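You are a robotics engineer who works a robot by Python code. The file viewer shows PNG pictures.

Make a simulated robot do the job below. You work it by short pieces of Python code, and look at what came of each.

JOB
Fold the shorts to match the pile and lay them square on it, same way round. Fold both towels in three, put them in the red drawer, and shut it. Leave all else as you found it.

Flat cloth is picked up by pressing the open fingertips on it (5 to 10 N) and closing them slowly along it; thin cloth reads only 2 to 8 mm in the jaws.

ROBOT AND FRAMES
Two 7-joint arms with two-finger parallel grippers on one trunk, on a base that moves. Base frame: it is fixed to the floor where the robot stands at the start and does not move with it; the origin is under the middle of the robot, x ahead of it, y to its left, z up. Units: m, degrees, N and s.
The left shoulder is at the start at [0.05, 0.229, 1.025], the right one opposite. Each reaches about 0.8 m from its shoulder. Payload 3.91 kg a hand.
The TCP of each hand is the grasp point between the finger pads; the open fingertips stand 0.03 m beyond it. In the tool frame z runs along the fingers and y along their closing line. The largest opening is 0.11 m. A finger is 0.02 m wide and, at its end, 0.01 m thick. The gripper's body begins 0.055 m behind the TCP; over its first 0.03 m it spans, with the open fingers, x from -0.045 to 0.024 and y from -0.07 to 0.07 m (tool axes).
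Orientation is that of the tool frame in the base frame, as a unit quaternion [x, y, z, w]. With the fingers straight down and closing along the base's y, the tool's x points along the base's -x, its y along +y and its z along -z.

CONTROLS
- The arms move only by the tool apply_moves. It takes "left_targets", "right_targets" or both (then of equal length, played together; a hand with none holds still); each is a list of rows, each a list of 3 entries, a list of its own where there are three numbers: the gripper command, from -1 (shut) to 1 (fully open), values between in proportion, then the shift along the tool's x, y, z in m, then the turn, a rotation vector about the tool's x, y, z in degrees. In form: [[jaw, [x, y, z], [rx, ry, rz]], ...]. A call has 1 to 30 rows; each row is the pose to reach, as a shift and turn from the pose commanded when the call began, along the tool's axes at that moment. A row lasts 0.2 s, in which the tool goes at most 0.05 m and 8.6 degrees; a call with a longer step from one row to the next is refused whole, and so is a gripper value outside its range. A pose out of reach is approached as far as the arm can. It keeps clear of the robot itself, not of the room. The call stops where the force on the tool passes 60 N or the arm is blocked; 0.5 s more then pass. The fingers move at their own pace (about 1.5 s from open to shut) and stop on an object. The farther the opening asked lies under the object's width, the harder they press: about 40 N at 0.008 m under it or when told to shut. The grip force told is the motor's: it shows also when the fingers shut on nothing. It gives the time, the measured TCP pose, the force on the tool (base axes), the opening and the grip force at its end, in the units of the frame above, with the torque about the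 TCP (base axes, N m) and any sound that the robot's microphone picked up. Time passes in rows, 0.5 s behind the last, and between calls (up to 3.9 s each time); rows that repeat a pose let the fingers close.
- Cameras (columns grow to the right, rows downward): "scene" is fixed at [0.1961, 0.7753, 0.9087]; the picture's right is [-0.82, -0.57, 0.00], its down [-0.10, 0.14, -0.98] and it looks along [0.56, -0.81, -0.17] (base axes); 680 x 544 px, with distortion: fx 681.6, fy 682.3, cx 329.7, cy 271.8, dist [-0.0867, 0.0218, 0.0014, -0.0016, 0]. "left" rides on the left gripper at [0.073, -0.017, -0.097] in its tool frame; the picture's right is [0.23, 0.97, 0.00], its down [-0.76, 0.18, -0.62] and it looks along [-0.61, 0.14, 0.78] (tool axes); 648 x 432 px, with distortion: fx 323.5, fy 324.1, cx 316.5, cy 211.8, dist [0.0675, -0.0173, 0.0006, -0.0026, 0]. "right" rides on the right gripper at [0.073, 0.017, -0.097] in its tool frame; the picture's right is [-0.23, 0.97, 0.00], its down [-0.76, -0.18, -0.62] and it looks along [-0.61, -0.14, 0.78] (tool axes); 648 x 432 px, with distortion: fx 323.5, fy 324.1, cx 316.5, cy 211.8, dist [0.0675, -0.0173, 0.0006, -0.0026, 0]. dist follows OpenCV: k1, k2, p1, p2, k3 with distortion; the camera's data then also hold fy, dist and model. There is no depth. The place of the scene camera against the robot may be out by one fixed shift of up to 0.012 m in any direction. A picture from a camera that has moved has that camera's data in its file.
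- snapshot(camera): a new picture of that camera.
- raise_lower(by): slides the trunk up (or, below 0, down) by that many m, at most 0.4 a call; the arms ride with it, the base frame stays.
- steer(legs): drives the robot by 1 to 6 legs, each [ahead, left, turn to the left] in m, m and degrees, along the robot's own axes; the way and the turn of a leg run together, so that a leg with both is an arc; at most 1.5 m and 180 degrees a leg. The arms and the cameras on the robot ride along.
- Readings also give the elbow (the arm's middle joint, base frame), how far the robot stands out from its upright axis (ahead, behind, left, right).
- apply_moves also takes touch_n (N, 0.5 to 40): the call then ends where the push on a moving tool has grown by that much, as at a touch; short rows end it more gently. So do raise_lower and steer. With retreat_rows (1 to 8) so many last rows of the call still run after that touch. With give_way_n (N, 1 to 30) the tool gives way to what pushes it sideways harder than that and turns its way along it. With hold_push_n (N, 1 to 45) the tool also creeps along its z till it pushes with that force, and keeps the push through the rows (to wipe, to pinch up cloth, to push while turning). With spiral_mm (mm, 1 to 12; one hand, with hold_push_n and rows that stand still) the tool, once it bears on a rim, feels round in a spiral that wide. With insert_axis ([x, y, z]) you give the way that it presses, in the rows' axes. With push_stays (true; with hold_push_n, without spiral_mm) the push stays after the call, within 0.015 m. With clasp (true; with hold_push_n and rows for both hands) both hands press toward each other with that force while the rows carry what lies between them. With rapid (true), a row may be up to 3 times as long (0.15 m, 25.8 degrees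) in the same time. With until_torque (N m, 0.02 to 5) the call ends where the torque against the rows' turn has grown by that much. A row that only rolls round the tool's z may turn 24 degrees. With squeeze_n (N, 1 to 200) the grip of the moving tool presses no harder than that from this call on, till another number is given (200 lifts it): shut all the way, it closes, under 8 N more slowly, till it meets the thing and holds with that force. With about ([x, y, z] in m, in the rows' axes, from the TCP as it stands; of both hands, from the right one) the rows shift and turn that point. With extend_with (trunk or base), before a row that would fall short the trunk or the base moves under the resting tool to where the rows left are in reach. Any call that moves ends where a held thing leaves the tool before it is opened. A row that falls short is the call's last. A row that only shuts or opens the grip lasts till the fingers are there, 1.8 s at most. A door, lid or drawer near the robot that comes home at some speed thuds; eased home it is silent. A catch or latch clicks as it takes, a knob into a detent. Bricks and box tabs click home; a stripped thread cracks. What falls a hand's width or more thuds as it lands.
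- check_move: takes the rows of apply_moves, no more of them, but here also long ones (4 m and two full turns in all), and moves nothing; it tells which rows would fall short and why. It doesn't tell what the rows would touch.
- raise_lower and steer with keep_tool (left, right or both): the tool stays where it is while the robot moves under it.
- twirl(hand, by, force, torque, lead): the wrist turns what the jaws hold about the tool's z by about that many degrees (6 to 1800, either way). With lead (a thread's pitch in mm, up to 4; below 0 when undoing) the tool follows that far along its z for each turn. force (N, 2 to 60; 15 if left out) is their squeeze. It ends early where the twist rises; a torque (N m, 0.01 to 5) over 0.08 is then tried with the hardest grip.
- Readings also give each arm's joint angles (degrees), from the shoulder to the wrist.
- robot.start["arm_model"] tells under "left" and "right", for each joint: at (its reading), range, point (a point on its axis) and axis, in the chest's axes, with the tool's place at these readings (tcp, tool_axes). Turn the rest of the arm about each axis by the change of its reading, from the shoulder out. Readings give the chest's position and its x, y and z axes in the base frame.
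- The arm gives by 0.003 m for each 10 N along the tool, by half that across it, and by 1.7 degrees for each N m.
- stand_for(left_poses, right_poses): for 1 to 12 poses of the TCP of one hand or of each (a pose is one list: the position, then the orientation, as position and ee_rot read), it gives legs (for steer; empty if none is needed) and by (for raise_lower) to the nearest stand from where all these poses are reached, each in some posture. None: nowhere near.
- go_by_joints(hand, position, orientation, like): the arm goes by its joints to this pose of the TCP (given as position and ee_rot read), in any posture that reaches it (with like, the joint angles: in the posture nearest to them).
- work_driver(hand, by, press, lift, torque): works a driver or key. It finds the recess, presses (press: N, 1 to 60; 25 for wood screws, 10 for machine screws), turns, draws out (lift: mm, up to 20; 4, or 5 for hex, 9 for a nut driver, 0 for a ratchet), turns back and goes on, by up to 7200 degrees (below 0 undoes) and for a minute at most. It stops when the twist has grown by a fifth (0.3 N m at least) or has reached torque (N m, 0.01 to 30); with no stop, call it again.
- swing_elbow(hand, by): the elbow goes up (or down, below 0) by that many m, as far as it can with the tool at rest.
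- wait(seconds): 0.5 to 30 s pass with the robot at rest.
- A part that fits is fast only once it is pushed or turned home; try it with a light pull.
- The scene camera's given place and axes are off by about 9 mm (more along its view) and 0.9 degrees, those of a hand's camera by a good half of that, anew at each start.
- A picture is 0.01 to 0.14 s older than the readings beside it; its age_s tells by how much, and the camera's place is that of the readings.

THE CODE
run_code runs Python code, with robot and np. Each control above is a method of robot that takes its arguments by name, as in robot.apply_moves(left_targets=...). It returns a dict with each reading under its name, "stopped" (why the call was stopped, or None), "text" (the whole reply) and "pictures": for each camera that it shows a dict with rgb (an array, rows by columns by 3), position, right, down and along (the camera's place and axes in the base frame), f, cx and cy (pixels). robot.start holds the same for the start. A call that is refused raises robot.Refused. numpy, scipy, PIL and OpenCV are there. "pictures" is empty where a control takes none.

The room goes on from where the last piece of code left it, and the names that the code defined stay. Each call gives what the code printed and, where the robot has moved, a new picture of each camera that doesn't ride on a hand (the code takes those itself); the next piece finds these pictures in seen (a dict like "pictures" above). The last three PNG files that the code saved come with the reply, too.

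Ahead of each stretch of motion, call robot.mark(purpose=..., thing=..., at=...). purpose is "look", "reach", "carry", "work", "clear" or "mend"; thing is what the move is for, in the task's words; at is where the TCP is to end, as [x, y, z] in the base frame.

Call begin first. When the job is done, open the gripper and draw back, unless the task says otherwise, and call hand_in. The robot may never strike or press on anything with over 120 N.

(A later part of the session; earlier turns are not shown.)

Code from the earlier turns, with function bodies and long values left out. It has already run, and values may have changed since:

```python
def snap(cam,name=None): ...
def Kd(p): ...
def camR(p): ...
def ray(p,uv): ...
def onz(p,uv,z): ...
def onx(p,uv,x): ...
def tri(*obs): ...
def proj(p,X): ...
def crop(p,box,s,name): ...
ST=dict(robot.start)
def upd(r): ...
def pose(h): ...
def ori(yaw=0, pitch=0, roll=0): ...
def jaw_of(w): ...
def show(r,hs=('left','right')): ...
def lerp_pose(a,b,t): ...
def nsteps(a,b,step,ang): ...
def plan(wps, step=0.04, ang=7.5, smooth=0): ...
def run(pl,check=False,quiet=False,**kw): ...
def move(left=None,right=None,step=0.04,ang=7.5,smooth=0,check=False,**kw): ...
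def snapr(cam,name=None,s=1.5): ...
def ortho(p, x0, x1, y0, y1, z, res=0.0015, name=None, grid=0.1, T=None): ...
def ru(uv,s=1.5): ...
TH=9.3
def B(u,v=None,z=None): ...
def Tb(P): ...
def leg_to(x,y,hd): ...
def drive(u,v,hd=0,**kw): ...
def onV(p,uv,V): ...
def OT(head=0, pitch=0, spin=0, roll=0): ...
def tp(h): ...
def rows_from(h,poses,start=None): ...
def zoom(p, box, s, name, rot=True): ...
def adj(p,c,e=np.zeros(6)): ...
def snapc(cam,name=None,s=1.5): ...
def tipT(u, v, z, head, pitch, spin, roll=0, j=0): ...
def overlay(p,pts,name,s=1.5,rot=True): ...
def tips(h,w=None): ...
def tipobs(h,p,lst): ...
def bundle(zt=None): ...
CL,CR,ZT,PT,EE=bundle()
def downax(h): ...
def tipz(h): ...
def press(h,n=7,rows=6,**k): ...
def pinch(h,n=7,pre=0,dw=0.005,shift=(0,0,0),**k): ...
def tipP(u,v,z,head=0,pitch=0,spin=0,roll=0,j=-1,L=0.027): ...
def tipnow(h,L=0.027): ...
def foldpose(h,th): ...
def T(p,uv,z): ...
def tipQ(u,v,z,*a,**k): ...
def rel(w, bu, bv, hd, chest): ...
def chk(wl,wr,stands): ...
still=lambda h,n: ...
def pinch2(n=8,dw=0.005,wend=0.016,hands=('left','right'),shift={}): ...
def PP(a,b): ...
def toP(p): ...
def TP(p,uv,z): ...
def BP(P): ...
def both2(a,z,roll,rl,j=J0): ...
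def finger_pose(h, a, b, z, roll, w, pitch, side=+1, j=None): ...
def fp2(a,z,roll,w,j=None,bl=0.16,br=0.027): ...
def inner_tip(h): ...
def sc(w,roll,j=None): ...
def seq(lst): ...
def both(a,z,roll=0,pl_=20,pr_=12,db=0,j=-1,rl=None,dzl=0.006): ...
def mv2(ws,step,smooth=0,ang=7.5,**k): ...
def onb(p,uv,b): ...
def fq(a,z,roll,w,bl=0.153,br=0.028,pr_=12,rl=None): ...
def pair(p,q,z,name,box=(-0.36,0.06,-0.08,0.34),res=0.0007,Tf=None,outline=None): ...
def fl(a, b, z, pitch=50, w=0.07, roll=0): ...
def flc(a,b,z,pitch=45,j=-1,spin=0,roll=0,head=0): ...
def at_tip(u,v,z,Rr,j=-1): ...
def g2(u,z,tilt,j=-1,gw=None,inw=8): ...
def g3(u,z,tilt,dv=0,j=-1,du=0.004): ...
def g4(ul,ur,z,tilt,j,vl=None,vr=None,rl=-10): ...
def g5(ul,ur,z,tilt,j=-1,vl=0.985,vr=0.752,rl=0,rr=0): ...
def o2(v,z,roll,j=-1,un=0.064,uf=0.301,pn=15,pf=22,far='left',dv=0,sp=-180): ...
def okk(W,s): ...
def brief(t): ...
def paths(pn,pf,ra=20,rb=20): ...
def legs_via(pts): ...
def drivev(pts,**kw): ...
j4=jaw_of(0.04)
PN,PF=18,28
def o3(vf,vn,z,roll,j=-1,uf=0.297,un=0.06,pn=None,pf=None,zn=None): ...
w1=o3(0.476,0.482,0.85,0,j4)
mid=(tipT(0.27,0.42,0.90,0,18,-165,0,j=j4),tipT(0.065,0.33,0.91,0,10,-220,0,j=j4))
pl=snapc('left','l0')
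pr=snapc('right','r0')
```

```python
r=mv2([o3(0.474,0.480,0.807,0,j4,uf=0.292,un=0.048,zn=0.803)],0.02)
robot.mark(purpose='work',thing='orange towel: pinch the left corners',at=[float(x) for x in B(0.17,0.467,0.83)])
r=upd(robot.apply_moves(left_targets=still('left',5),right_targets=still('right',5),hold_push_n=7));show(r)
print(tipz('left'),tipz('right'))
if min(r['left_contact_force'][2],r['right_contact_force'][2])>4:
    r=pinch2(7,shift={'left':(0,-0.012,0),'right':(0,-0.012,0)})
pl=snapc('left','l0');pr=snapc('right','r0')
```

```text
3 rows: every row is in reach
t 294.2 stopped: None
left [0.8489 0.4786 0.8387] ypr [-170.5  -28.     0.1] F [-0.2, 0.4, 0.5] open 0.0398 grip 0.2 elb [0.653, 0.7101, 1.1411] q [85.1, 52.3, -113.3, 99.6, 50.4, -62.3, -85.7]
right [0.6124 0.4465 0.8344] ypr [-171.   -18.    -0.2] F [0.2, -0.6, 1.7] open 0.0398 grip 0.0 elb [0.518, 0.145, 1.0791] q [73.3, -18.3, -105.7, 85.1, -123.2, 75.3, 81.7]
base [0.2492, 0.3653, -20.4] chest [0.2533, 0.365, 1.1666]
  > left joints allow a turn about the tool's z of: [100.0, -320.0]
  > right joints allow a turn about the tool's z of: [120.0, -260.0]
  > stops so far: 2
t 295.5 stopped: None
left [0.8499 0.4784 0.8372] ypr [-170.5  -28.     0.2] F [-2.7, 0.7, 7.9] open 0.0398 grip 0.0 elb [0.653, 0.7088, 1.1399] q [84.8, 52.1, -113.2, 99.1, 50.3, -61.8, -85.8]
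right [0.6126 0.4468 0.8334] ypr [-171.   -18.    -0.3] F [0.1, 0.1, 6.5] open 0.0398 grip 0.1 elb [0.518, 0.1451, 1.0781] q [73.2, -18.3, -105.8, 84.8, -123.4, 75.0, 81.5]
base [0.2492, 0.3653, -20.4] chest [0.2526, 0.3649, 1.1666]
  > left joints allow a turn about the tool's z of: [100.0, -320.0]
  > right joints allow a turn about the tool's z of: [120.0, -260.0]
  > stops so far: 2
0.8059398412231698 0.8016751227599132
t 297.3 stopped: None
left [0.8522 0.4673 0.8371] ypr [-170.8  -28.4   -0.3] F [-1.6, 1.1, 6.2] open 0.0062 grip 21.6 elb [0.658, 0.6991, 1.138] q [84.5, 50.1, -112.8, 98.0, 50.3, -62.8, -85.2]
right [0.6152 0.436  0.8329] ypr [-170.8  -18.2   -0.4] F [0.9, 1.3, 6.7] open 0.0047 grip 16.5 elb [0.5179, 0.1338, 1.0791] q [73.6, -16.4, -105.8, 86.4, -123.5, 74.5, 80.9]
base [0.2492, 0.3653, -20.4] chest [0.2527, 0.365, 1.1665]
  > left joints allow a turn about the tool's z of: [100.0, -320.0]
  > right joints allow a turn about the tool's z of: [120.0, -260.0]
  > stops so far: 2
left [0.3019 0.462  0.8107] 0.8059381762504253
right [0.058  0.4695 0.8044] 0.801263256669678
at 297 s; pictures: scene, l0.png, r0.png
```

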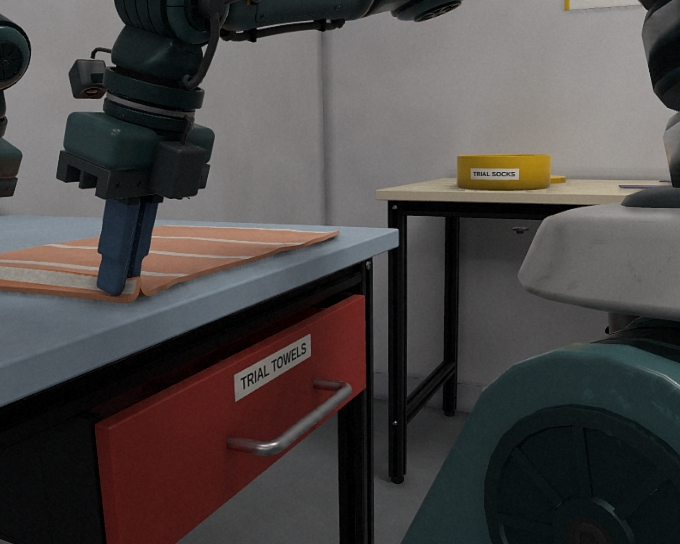

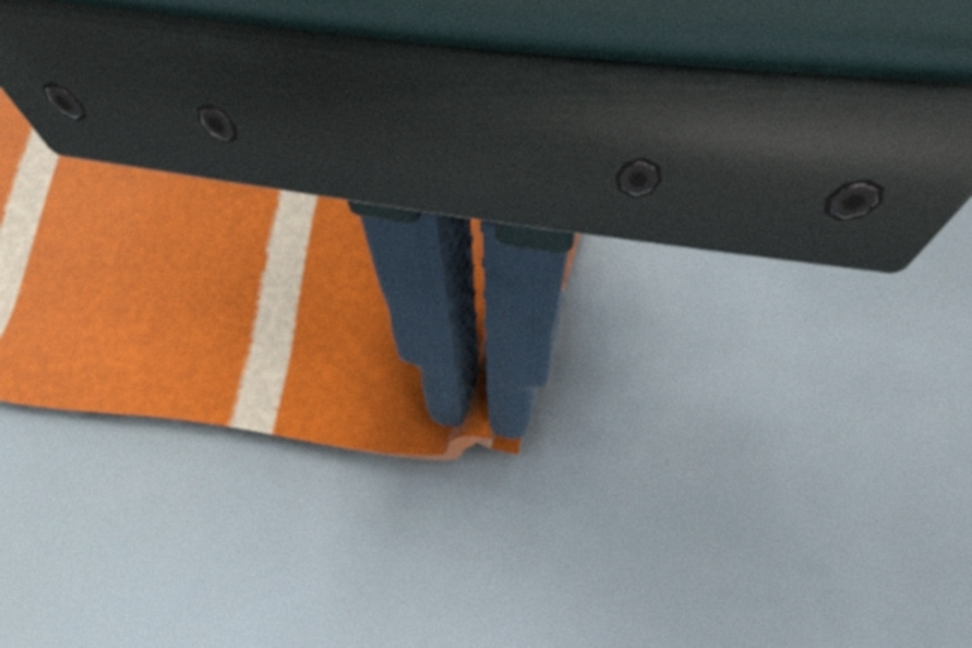

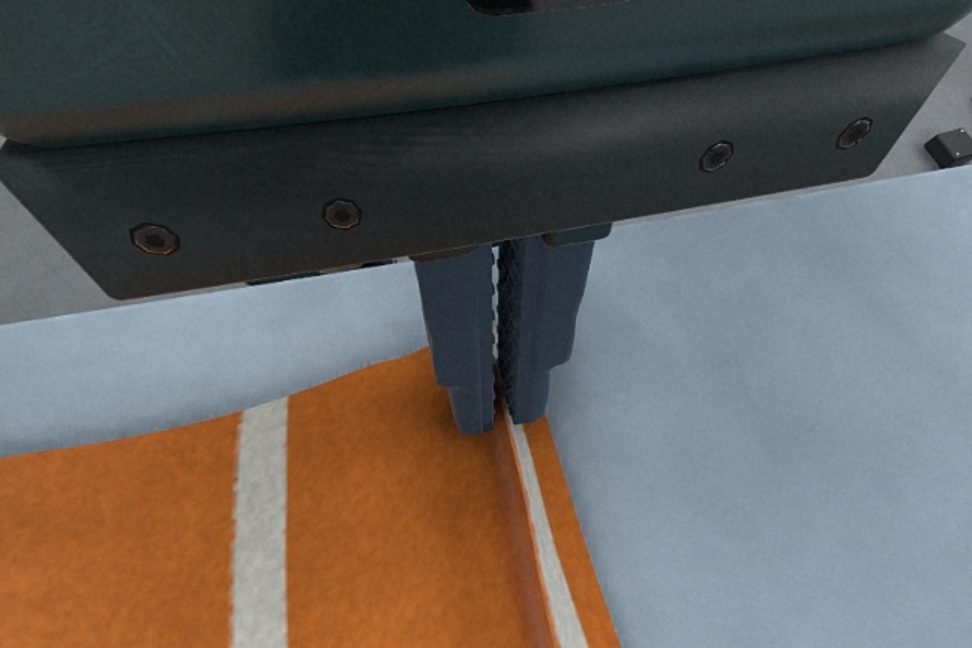

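```python
robot.mark(purpose='work',thing='orange towel: fold the first third',at=[float(x) for x in B(0.18,0.28,0.85)])
def oA(v,z,roll,du=0,j=-1,dv=0.007):
    return (tipQ(0.302+du,v-dv/2,z+0.004,0,PF,-180,roll,j=j),tipQ(0.058+du,v+dv/2,z-0.002,0,PN,-180,roll,j=j))
ws=[oA(0.445,0.837,0),oA(0.383,0.892,6,0.003),oA(0.352,0.887,12,0.005),oA(0.298,0.842,22,0.007)]
rest=[oA(0.277,0.824,24,0.008),oA(0.24,0.828,16,0.008),oA(0.22,0.86,10,0.008)]
print(brief(move(left=[w[0] for w in ws+rest],right=[w[1] for w in ws+rest],step=0.02,check=True)['text']))
r=mv2(ws,0.018,0)
pl=snapc('left','l0');pr=snapc('right','r0')
pair(pl,pr,ZT+0.006,'both',box=(-0.02,0.40,0.15,0.5),res=0.0007,Tf=B)
```

```text
19 rows: every row is in reach
OK
15 rows: every row is in reach
t 300.8 stopped: None
left [0.8908 0.2925 0.8677] ypr [-170.6  -27.7  -21.6] F [-1.5, -0.2, -0.1] open 0.0039 grip 39.7 elb [0.666, 0.4498, 1.117] q [82.0, 2.7, -108.3, 43.3, 66.1, -86.0, -97.6]
right [0.6518 0.2594 0.8642] ypr [-171.   -18.   -21.9] F [0.4, -0.8, 1.2] open 0.0036 grip 39.9 elb [0.4421, -0.065, 1.076] q [72.1, 24.0, -93.8, 102.1, -107.3, 54.9, 46.4]
base [0.2492, 0.3653, -20.4] chest [0.2533, 0.3653, 1.1663]
  > left joints allow a turn about the tool's z of: [70.0, -280.0]
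  > right joints allow a turn about the tool's z of: [160.0, -220.0]
  > stops so far: 2
at 301 s; pictures: scene, l0.png, r0.png, both.png
```

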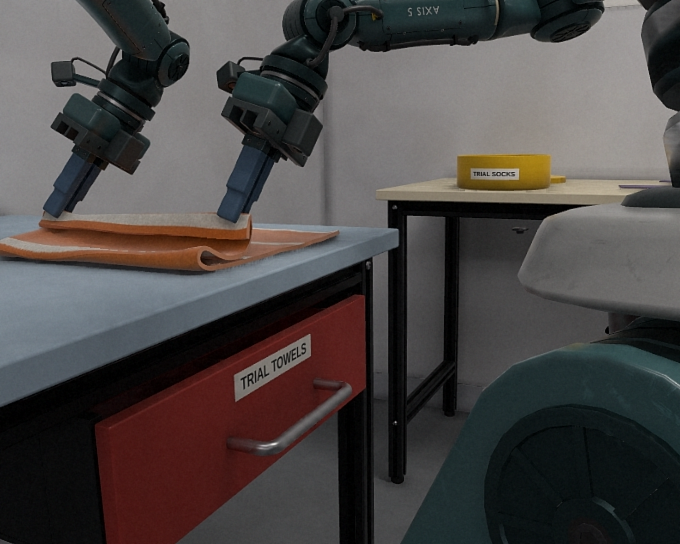

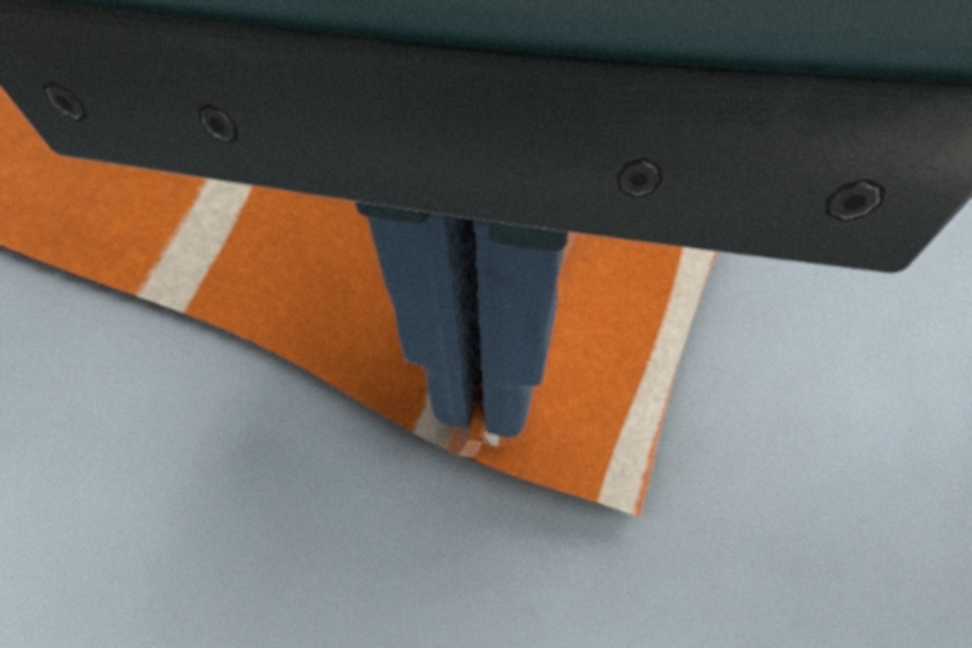

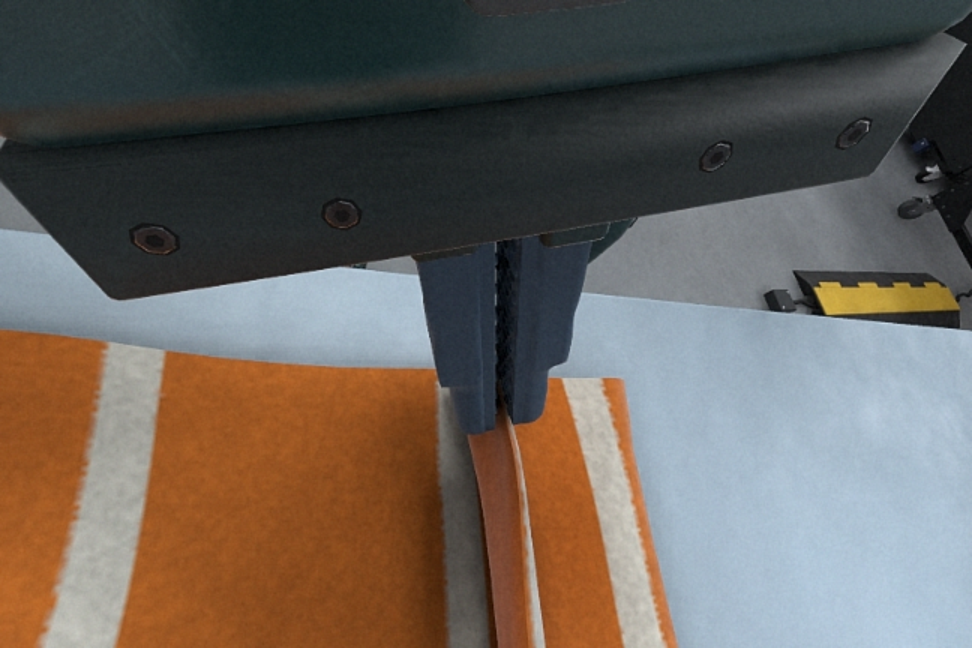

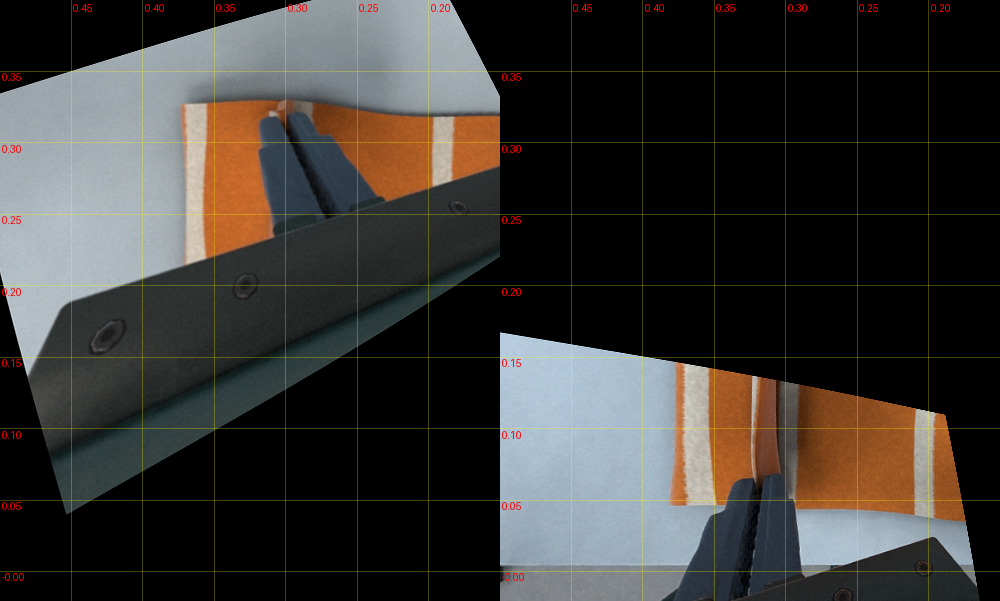

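```python
r=mv2([oA(0.283,0.821,25,0.007)],0.012,0)
robot.mark(purpose='clear',thing='orange towel',at=[float(x) for x in B(0.18,0.22,0.90)])
j2=jaw_of(0.022)
wa=oA(0.278,0.822,25,0.007,j=j2)
r=run({'left':[wa[0]]*3,'right':[wa[1]]*3})
ws=[oA(0.25,0.824,18,0.006,j=j2),oA(0.232,0.838,12,0.005,j=j2),oA(0.225,0.885,0,0.0,j=j4)]
r=mv2(ws,0.018,0)
pl=snapc('left','l0');pr=snapc('right','r0')
pair(pl,pr,ZT+0.006,'both',box=(-0.02,0.40,0.05,0.45),res=0.0007,Tf=B)
```

```text
3 rows: every row is in reach
t 301.9 stopped: None
left [0.8922 0.2764 0.8487] ypr [-170.5  -28.1  -24.9] F [-1.1, 0.0, 0.0] open 0.0039 grip 39.2 elb [0.6319, 0.3962, 1.091] q [76.9, -9.0, -109.0, 21.6, 65.5, -84.5, -105.0]
right [0.6543 0.2435 0.8446] ypr [-170.9  -17.8  -24.9] F [0.4, -0.2, 1.5] open 0.0036 grip 39.6 elb [0.4301, -0.074, 1.068] q [70.3, 26.4, -94.7, 99.3, -102.8, 50.4, 38.8]
base [0.2492, 0.3653, -20.4] chest [0.2535, 0.3652, 1.1658]
  > left joints allow a turn about the tool's z of: [60.0, -280.0]
  > right joints allow a turn about the tool's z of: [140.0, -210.0]
  > stops so far: 2
t 302.7 stopped: None
left [0.8928 0.2714 0.8506] ypr [-170.7  -27.9  -25.4] F [-0.2, -0.1, 0.0] open 0.0218 grip 0.1 elb [0.6159, 0.3759, 1.085] q [75.5, -13.8, -108.8, 12.2, 65.7, -83.4, -109.6]
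right [0.6553 0.2399 0.8455] ypr [-170.5  -18.2  -25.1] F [-0.5, -0.6, 1.4] open 0.0216 grip 0.1 elb [0.428, -0.0761, 1.068] q [70.2, 26.9, -94.4, 99.2, -102.2, 50.1, 37.3]
base [0.2492, 0.3653, -20.4] chest [0.2535, 0.3649, 1.1657]
  > left joints allow a turn about the tool's z of: [60.0, -280.0]
  > right joints allow a turn about the tool's z of: [140.0, -210.0]
  > stops so far: 2
7 rows: every row is in reach
t 305.3 stopped: None
left [0.8921 0.2305 0.9151] ypr [-171.   -28.2    0. ] F [-0.1, -0.1, -0.4] open 0.0403 grip 0.1 elb [0.6809, 0.482, 1.15] q [87.9, 9.3, -104.2, 58.3, 67.0, -72.5, -94.0]
right [0.6544 0.1987 0.9119] ypr [-170.8  -17.8    0. ] F [-0.4, -0.6, 0.3] open 0.0403 grip 0.1 elb [0.452, -0.071, 1.133] q [83.8, 24.4, -96.9, 108.7, -113.7, 73.1, 58.7]
base [0.2492, 0.3653, -20.4] chest [0.2537, 0.3651, 1.1666]
  > left joints allow a turn about the tool's z of: [80.0, -310.0]
  > right joints allow a turn about the tool's z of: [150.0, -240.0]
  > stops so far: 2
at 305 s; pictures: scene, l0.png, r0.png, both.png
```

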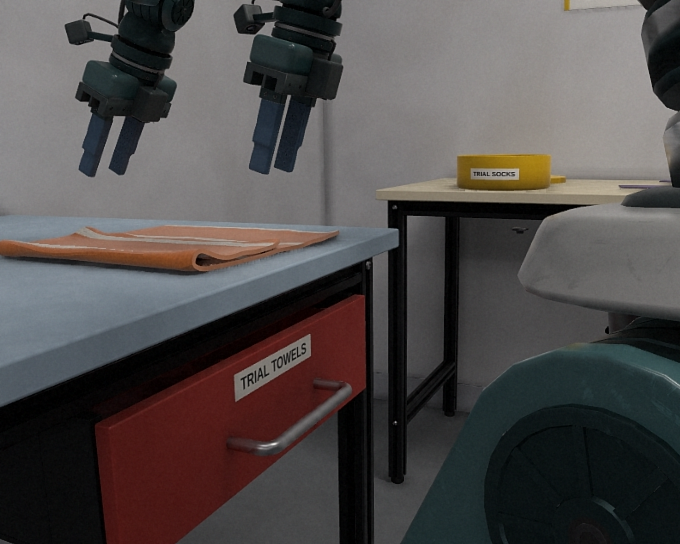

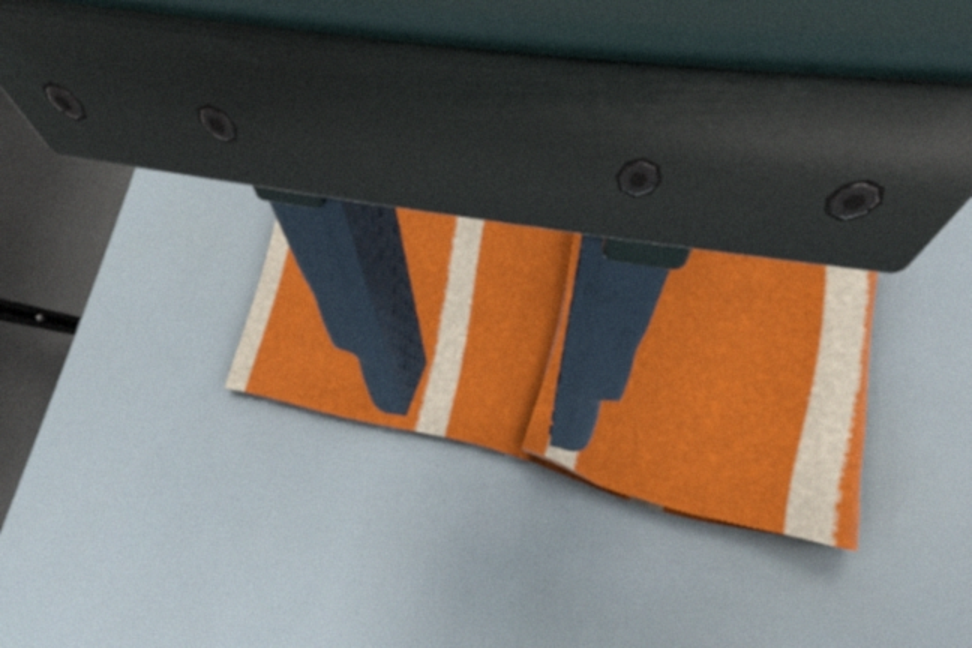

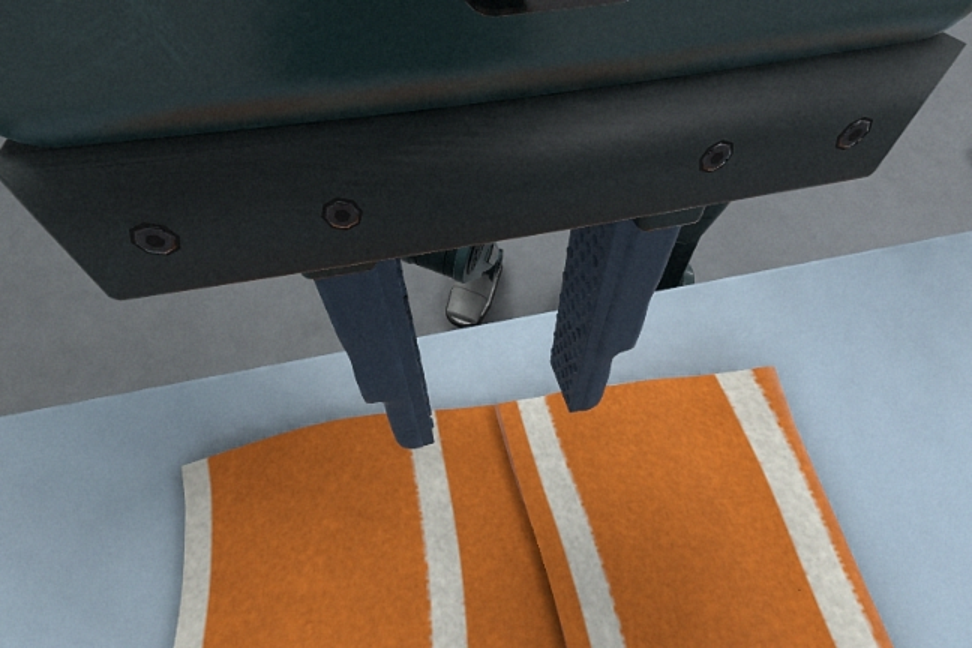

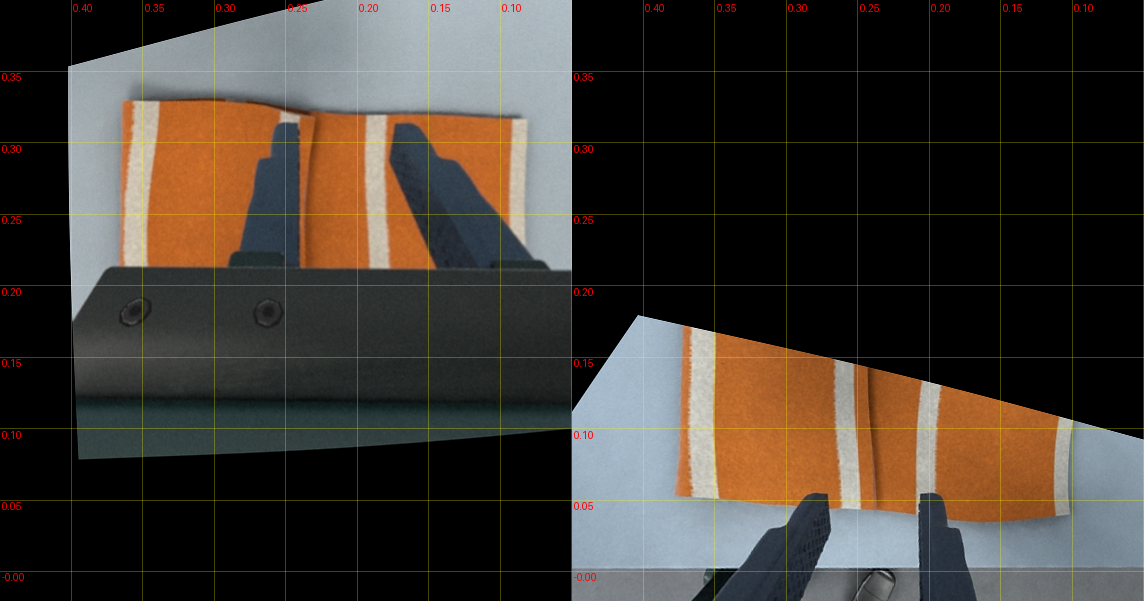

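```python
def oB(v,z,roll,du=0,j=-1,dv=0.02,pf=None):
    return (tipQ(0.304+du,v-dv/2,z+0.004,0,pf or PF,-180,roll,j=j),tipQ(0.064+du,v+dv/2,z-0.002,0,PN,-180,roll,j=j))
WB=[oB(0.12,0.87,0),oB(0.12,0.802,0),oB(0.225,0.89,-8,0.005),oB(0.318,0.825,-24,0.01,dv=0.008),oB(0.35,0.83,-16,0.01,dv=0.008),oB(0.365,0.85,-8,0.01,dv=0.008)]
for s in [(-0.32,0.38,-30,1.166),(-0.32,0.36,-30,1.166),(-0.32,0.34,-25,1.166),(-0.31,0.36,-25,1.166),(-0.31,0.38,-30,1.166),(-0.31,0.32,-20,1.166),(-0.31,0.34,-20,1.166),(-0.31,0.42,-36,1.166)]:
    print(s,brief(okk(WB,s)))
```

```text
(-0.32, 0.38, -30, 1.166) OK
(-0.32, 0.36, -30, 1.166) r r5 the arm would meet the 0.029
(-0.32, 0.34, -25, 1.166) OK
(-0.31, 0.36, -25, 1.166) OK
(-0.31, 0.38, -30, 1.166) OK
(-0.31, 0.32, -20, 1.166) OK
(-0.31, 0.34, -20, 1.166) OK
(-0.31, 0.42, -36, 1.166) OK
at 305 s; pictures: scene
```

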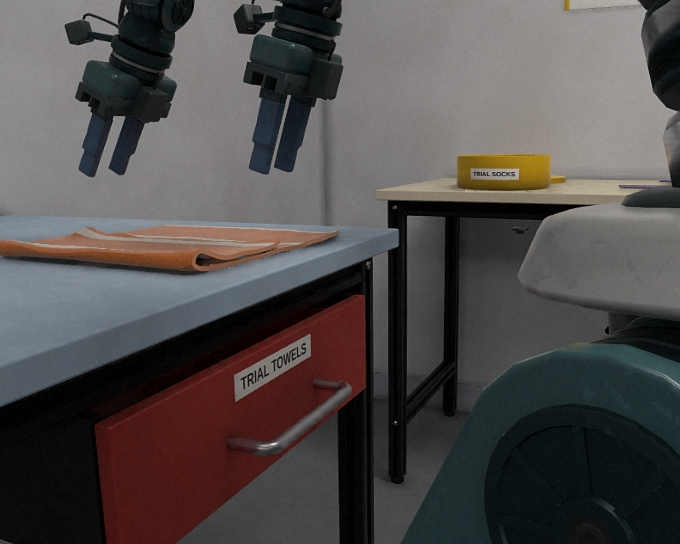

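```python
robot.mark(purpose='reach',thing='orange towel: right corners',at=[float(x) for x in B(0.18,0.12,0.84)])
drivev([(-0.315,0.355,-25)])
print(tipnow('left'),tipnow('right'))
r=mv2([o3(0.112,0.13,0.84,0,j4,uf=0.294,un=0.054)],0.03)
pl=snapc('left','l0');pr=snapc('right','r0')
pair(pl,pr,ZT+0.004,'both',box=(-0.02,0.40,0.0,0.35),res=0.0007,Tf=B)
```

```text
t 307.0 stopped: None
left [0.925  0.1823 0.9143] ypr [-166.4  -28.2   -0. ] F [0.1, 0.0, -0.4] open 0.0403 grip 0.1 elb [0.694, 0.417, 1.1501] q [87.8, 9.3, -104.3, 58.4, 67.0, -72.5, -94.0]
right [0.6907 0.1309 0.9119] ypr [-166.2  -17.7   -0.1] F [-0.3, -0.5, 0.7] open 0.0403 grip 0.0 elb [0.5099, -0.1541, 1.133] q [83.8, 24.4, -96.9, 108.7, -113.7, 73.1, 58.7]
base [0.2801, 0.2638, -16.0] chest [0.278, 0.2645, 1.1666]
  > stops so far: 2
base in table frame [-0.3098  0.3535  0.    ] -25.3
[0.3261 0.1698 0.8905] [0.0821 0.1567 0.8862]
3 rows: every row is in reach
t 308.1 stopped: None
left [0.9084 0.1219 0.8707] ypr [-170.4  -28.    -0.1] F [-0.1, 0.2, -0.2] open 0.0403 grip 0.1 elb [0.673, 0.357, 1.117] q [81.7, -2.3, -104.1, 44.7, 65.1, -68.4, -97.8]
right [0.6746 0.1021 0.8714] ypr [-170.6  -17.8   -0.2] F [-0.3, -0.3, 0.6] open 0.0403 grip 0.1 elb [0.491, -0.1741, 1.1119] q [79.4, 29.2, -100.0, 111.3, -120.4, 70.7, 63.1]
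base [0.2802, 0.2634, -16.0] chest [0.278, 0.2645, 1.1667]
  > left joints allow a turn about the tool's z of: [70.0, -280.0]
  > right joints allow a turn about the tool's z of: [150.0, -260.0]
  > stops so far: 2
at 308 s; pictures: scene, l0.png, r0.png, both.png
```

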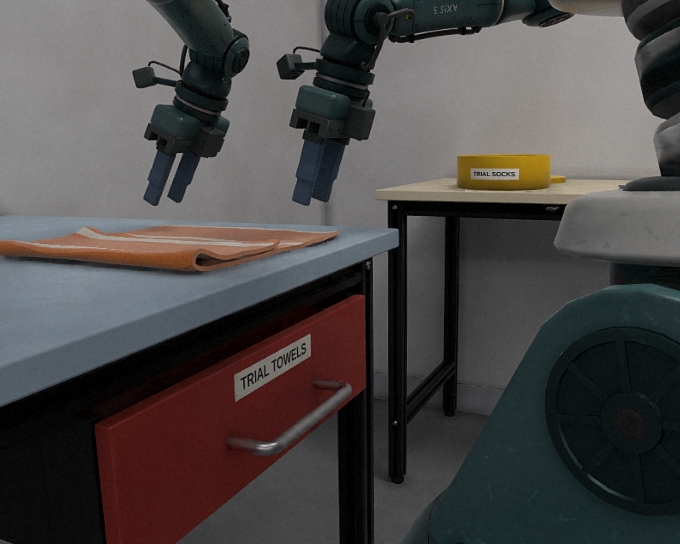

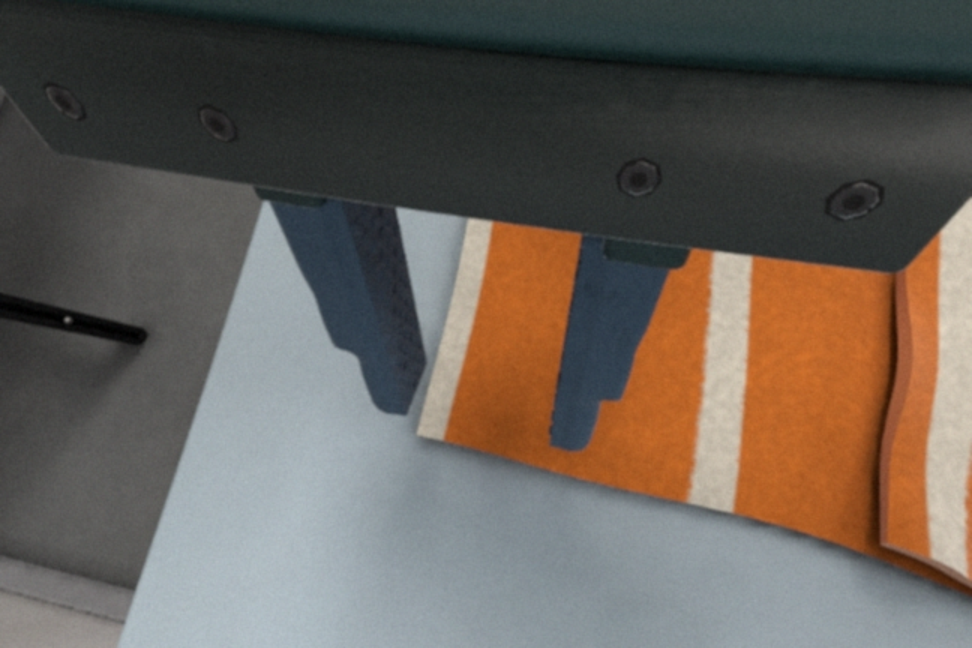

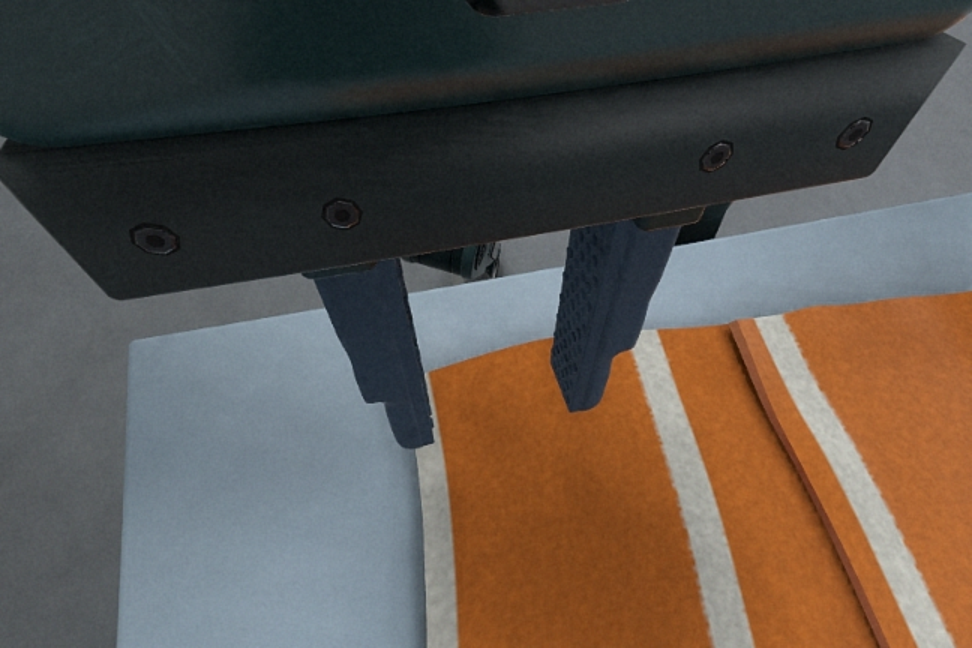

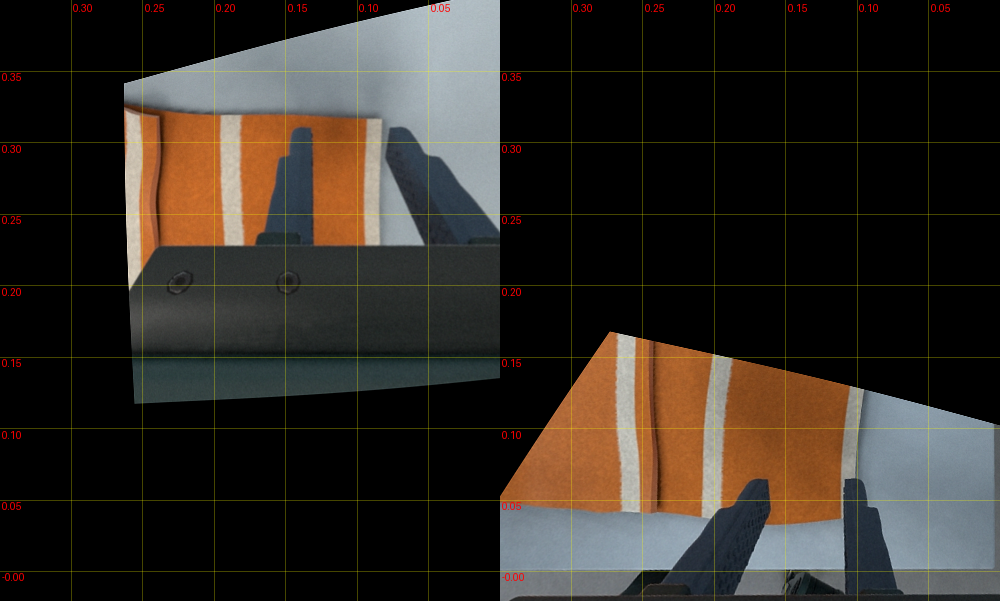

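```python
r=mv2([o3(0.112,0.129,0.806,0,j4,uf=0.294,un=0.053,zn=0.802)],0.02)
robot.mark(purpose='work',thing='orange towel: pinch the right corners',at=[float(x) for x in B(0.17,0.13,0.83)])
r=upd(robot.apply_moves(left_targets=still('left',5),right_targets=still('right',5),hold_push_n=7));show(r)
print(tipz('left'),tipz('right'))
if min(r['left_contact_force'][2],r['right_contact_force'][2])>4:
    r=pinch2(7,shift={'left':(0,0.012,0),'right':(0,0.012,0)})
pl=snapc('left','l0');pr=snapc('right','r0')
```

```text
2 rows: every row is in reach
t 309.0 stopped: None
left [0.9093 0.1217 0.8378] ypr [-171.  -28.   -0.] F [-0.2, -0.3, 0.8] open 0.0403 grip 0.0 elb [0.665, 0.347, 1.0971] q [77.8, -4.4, -104.6, 39.5, 63.5, -64.8, -99.2]
right [0.6736 0.1004 0.8335] ypr [-170.4  -18.6    0.2] F [-0.2, -0.5, 1.5] open 0.0403 grip 0.1 elb [0.4871, -0.171, 1.091] q [75.2, 28.7, -102.3, 108.8, -126.3, 67.5, 63.8]
base [0.2802, 0.2634, -16.0] chest [0.2777, 0.2644, 1.1668]
  > left joints allow a turn about the tool's z of: [70.0, -280.0]
  > right joints allow a turn about the tool's z of: [150.0, -260.0]
  > stops so far: 2
t 310.1 stopped: None
left [0.9103 0.1219 0.8367] ypr [-171.   -28.1    0. ] F [-2.1, 0.3, 7.2] open 0.04 grip 0.0 elb [0.6639, 0.3458, 1.095] q [77.5, -4.7, -104.5, 38.5, 63.4, -64.4, -99.6]
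right [0.6747 0.1008 0.8324] ypr [-170.5  -18.7    0.1] F [-1.3, -1.0, 5.9] open 0.04 grip 0.1 elb [0.4881, -0.17, 1.0891] q [75.0, 28.6, -102.2, 108.3, -126.3, 67.2, 63.6]
base [0.2801, 0.2634, -16.0] chest [0.2765, 0.2643, 1.1666]
  > left joints allow a turn about the tool's z of: [70.0, -280.0]
  > right joints allow a turn about the tool's z of: [150.0, -260.0]
  > stops so far: 2
0.8055253333199972 0.8007573971459618
t 312.1 stopped: None
left [0.9095 0.1327 0.837 ] ypr [-171.   -28.     0.3] F [-0.5, -1.7, 6.2] open 0.0042 grip 23.9 elb [0.6721, 0.363, 1.0979] q [78.1, -1.3, -104.5, 43.9, 62.6, -64.7, -97.7]
right [0.6736 0.1124 0.8321] ypr [-170.5  -18.6    0.3] F [-0.4, -2.2, 8.7] open 0.0039 grip 39.4 elb [0.4939, -0.1619, 1.086] q [74.5, 26.6, -102.0, 108.0, -126.8, 68.5, 65.1]
base [0.2802, 0.2634, -16.0] chest [0.2767, 0.2641, 1.1665]
  > left joints allow a turn about the tool's z of: [70.0, -300.0]
  > right joints allow a turn about the tool's z of: [150.0, -260.0]
  > stops so far: 2
left [0.3042 0.1222 0.8105] 0.8058032116478537
right [0.0636 0.1404 0.8037] 0.8004689747506891
at 312 s; pictures: scene, l0.png, r0.png
```

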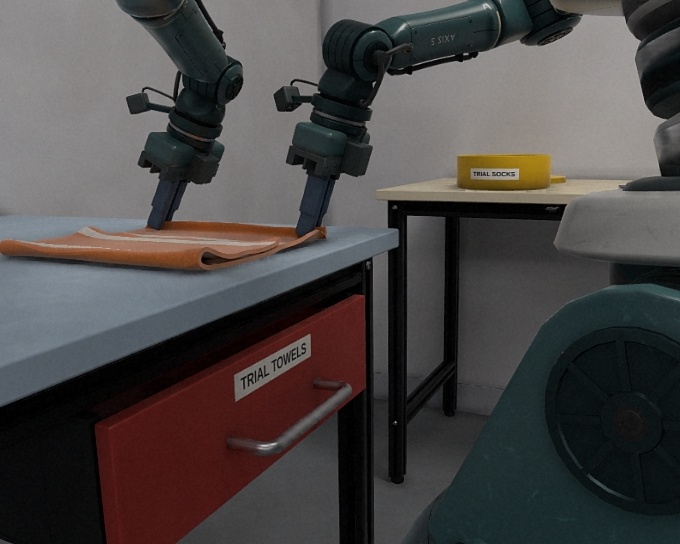

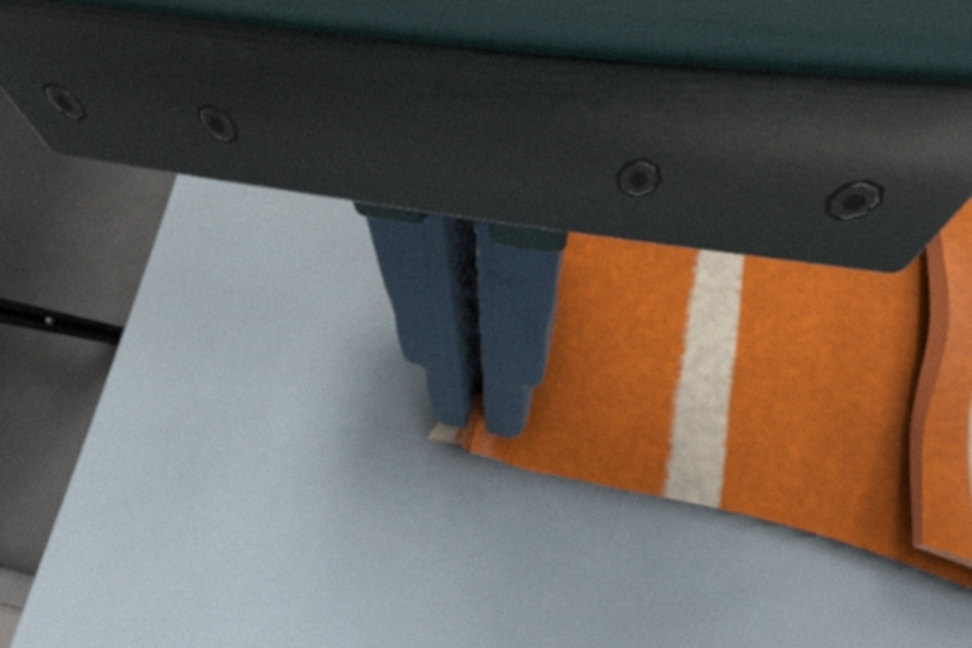

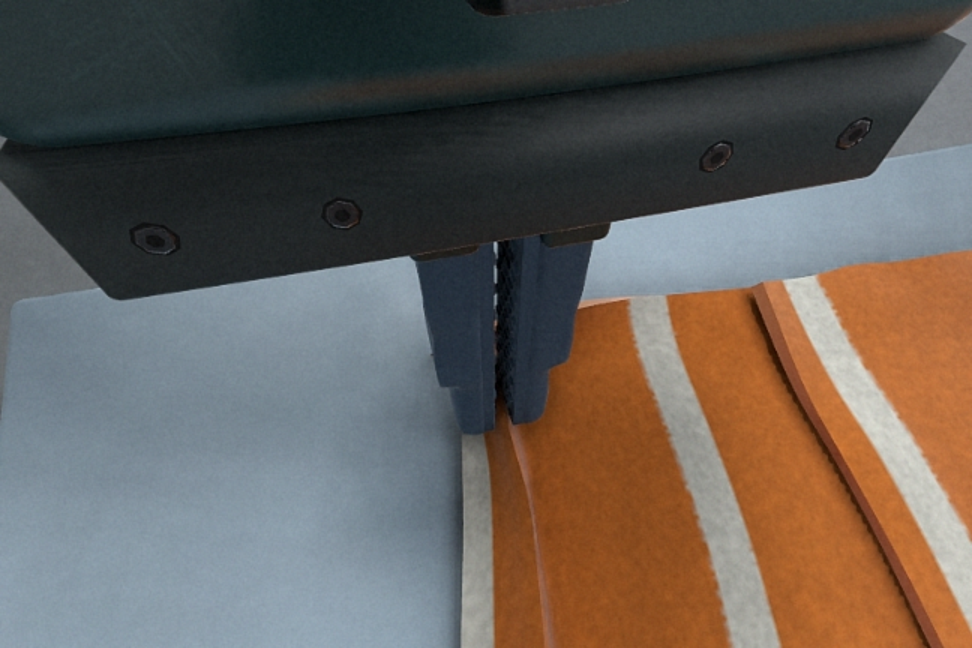

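```python
robot.mark(purpose='work',thing='orange towel: fold the last third over',at=[float(x) for x in B(0.19,0.315,0.85)])
ws=[oB(0.157,0.835,0,0.001,dv=0.018),oB(0.215,0.886,-6,0.005,dv=0.014),oB(0.245,0.884,-12,0.007,dv=0.012),oB(0.298,0.843,-22,0.011,dv=0.008)]
rest=[oB(0.318,0.826,-24,0.011,dv=0.006),oB(0.35,0.83,-16,0.01,dv=0.006),oB(0.365,0.85,-8,0.01,dv=0.006)]
t=brief(move(left=[w[0] for w in ws+rest],right=[w[1] for w in ws+rest],step=0.02,check=True)['text']);print(t)
if t=='OK':
    r=mv2(ws,0.018,0)
    pl=snapc('left','l0');pr=snapc('right','r0')
    pair(pl,pr,ZT+0.008,'both',box=(-0.02,0.40,0.15,0.5),res=0.0007,Tf=B)
```

```text
19 rows: every row is in reach
OK
15 rows: every row is in reach
t 315.6 stopped: None
left [0.8902 0.3164 0.8683] ypr [-170.9  -28.    21.6] F [-0.3, -0.1, -0.7] open 0.0036 grip 39.8 elb [0.6589, 0.619, 1.1251] q [80.8, 47.8, -103.0, 94.5, 54.9, -44.0, -96.5]
right [0.6587 0.2856 0.8647] ypr [-170.9  -17.8   21.9] F [-0.2, -0.5, -0.1] open 0.0036 grip 40.6 elb [0.565, 0.0549, 1.0982] q [77.6, -16.4, -104.6, 84.9, -121.6, 97.2, 83.3]
base [0.2802, 0.2634, -16.0] chest [0.2778, 0.2642, 1.1653]
  > left joints allow a turn about the tool's z of: [100.0, -330.0]
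  > right joints allow a turn about the tool's z of: [110.0, -260.0]
  > stops so far: 2
at 316 s; pictures: scene, l0.png, r0.png, both.png
```

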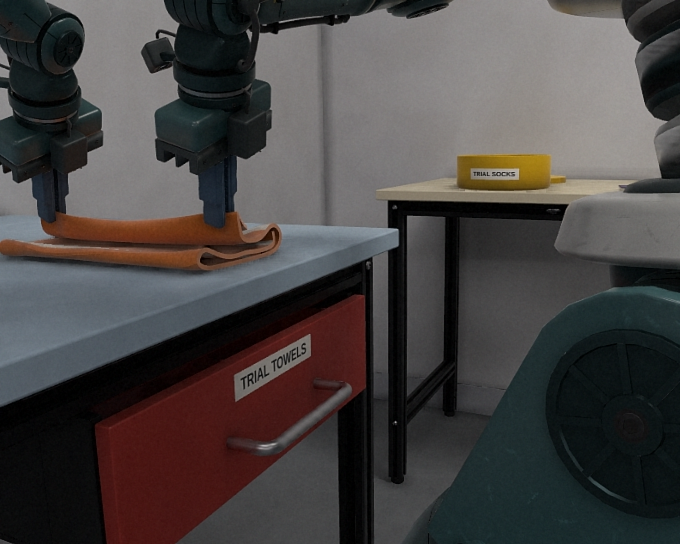

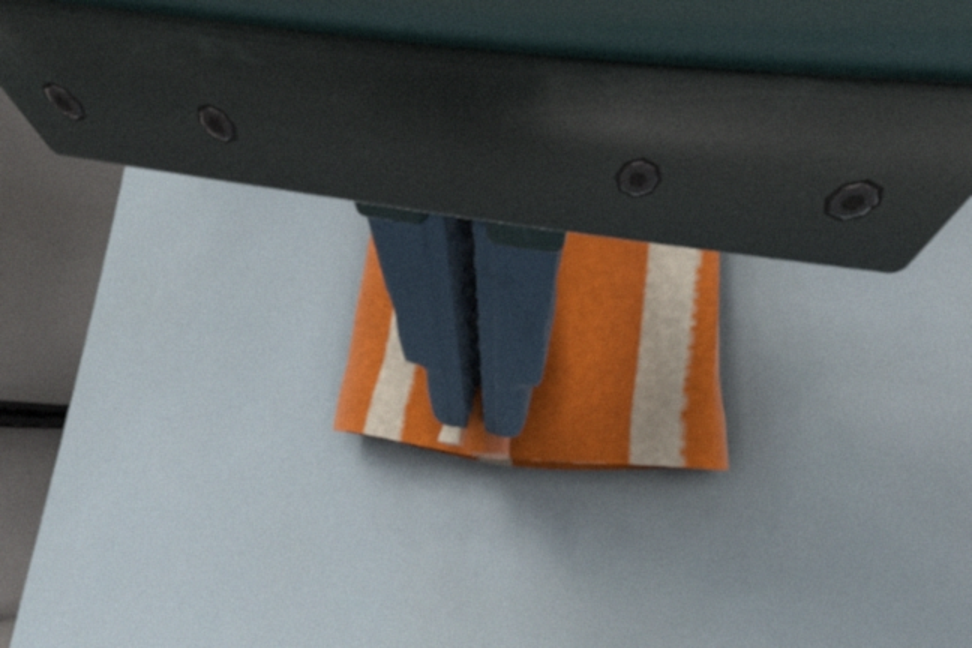

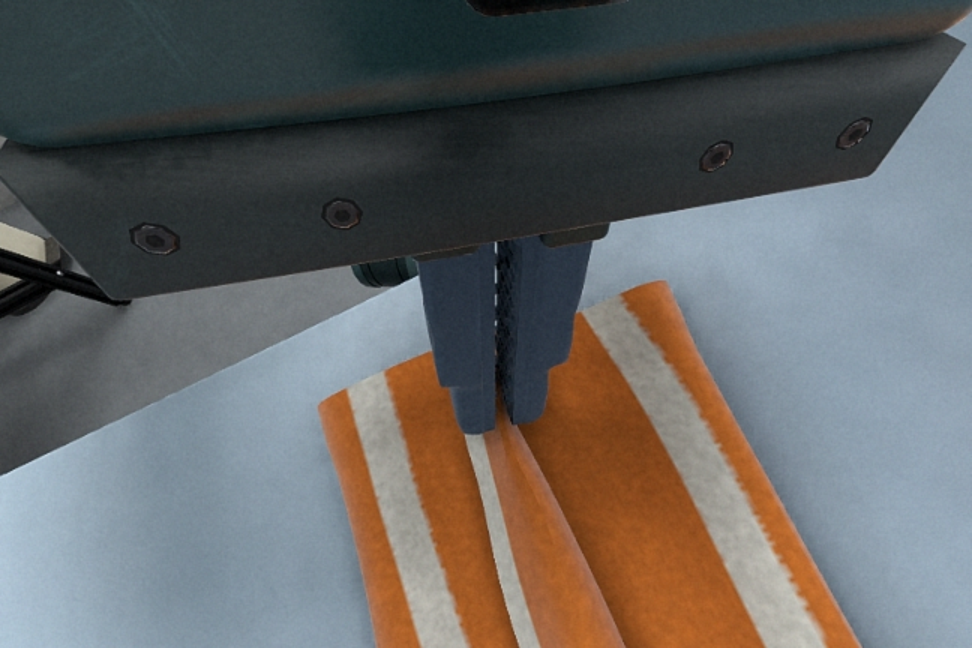

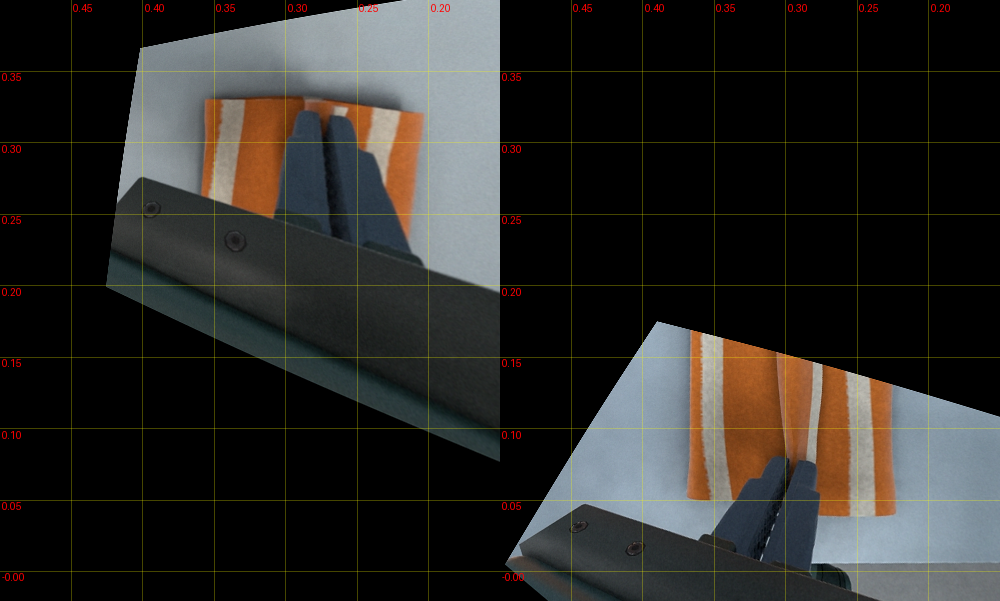

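```python
r=mv2([oB(0.313,0.828,-25,0.011,dv=0.01)],0.012,0)
robot.mark(purpose='clear',thing='orange towel',at=[float(x) for x in B(0.19,0.37,0.90)])
wa=oB(0.318,0.829,-25,0.011,j=j2,dv=0.01)
r=run({'left':[wa[0]]*3,'right':[wa[1]]*3})
ws=[oB(0.347,0.832,-18,0.011,j=j2,dv=0.01),oB(0.364,0.847,-10,0.011,j=j2,dv=0.01),oB(0.36,0.895,0,0.0,j=j2,dv=0.0)]
r=mv2(ws,0.018,0)
pl=snapc('left','l0');pr=snapc('right','r0')
pair(pl,pr,ZT+0.012,'both',box=(-0.02,0.40,0.15,0.5),res=0.0007,Tf=B)
```

```text
2 rows: every row is in reach
t 317.1 stopped: None
left [0.8902 0.3293 0.8559] ypr [-170.2  -28.    25.3] F [-0.3, -0.1, -0.3] open 0.0036 grip 39.9 elb [0.6491, 0.633, 1.119] q [78.5, 50.6, -103.0, 94.3, 54.4, -37.9, -98.1]
right [0.6553 0.3013 0.8519] ypr [-170.8  -18.1   24.7] F [0.0, -0.6, 0.4] open 0.0036 grip 40.3 elb [0.5601, 0.081, 1.091] q [75.8, -21.3, -107.0, 79.4, -122.3, 98.1, 84.0]
base [0.2802, 0.2634, -16.0] chest [0.2779, 0.2642, 1.1653]
  > left joints allow a turn about the tool's z of: [110.0, -330.0]
  > right joints allow a turn about the tool's z of: [110.0, -260.0]
  > stops so far: 2
t 317.8 stopped: None
left [0.888  0.3346 0.8568] ypr [-170.9  -28.    25.2] F [0.2, 0.1, -0.8] open 0.0216 grip 0.0 elb [0.6469, 0.6381, 1.1199] q [78.7, 51.7, -103.2, 95.1, 54.9, -37.5, -99.2]
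right [0.6541 0.307  0.8526] ypr [-170.6  -17.9   25.4] F [-0.5, -0.2, 0.1] open 0.0216 grip 0.1 elb [0.5591, 0.0891, 1.0908] q [75.7, -22.7, -107.1, 77.9, -122.0, 98.7, 83.6]
base [0.2802, 0.2634, -16.0] chest [0.2779, 0.2641, 1.1653]
  > left joints allow a turn about the tool's z of: [110.0, -330.0]
  > right joints allow a turn about the tool's z of: [100.0, -250.0]
  > stops so far: 2
7 rows: every row is in reach
t 320.2 stopped: None
left [0.8712 0.3679 0.9253] ypr [-170.8  -28.3   -0.2] F [0.0, -0.1, -0.6] open 0.0216 grip 0.1 elb [0.662, 0.6179, 1.169] q [91.9, 47.6, -106.0, 101.3, 59.1, -72.1, -92.9]
right [0.6388 0.3297 0.9216] ypr [-170.8  -18.1   -0. ] F [-0.3, -0.8, 1.0] open 0.0216 grip 0.0 elb [0.568, 0.0192, 1.1061] q [78.7, -9.9, -93.4, 97.0, -119.3, 87.4, 82.6]
base [0.2802, 0.2634, -16.0] chest [0.2776, 0.2644, 1.1666]
  > left joints allow a turn about the tool's z of: [80.0, -320.0]
  > right joints allow a turn about the tool's z of: [120.0, -260.0]
  > stops so far: 2
at 320 s; pictures: scene, l0.png, r0.png, both.png
```

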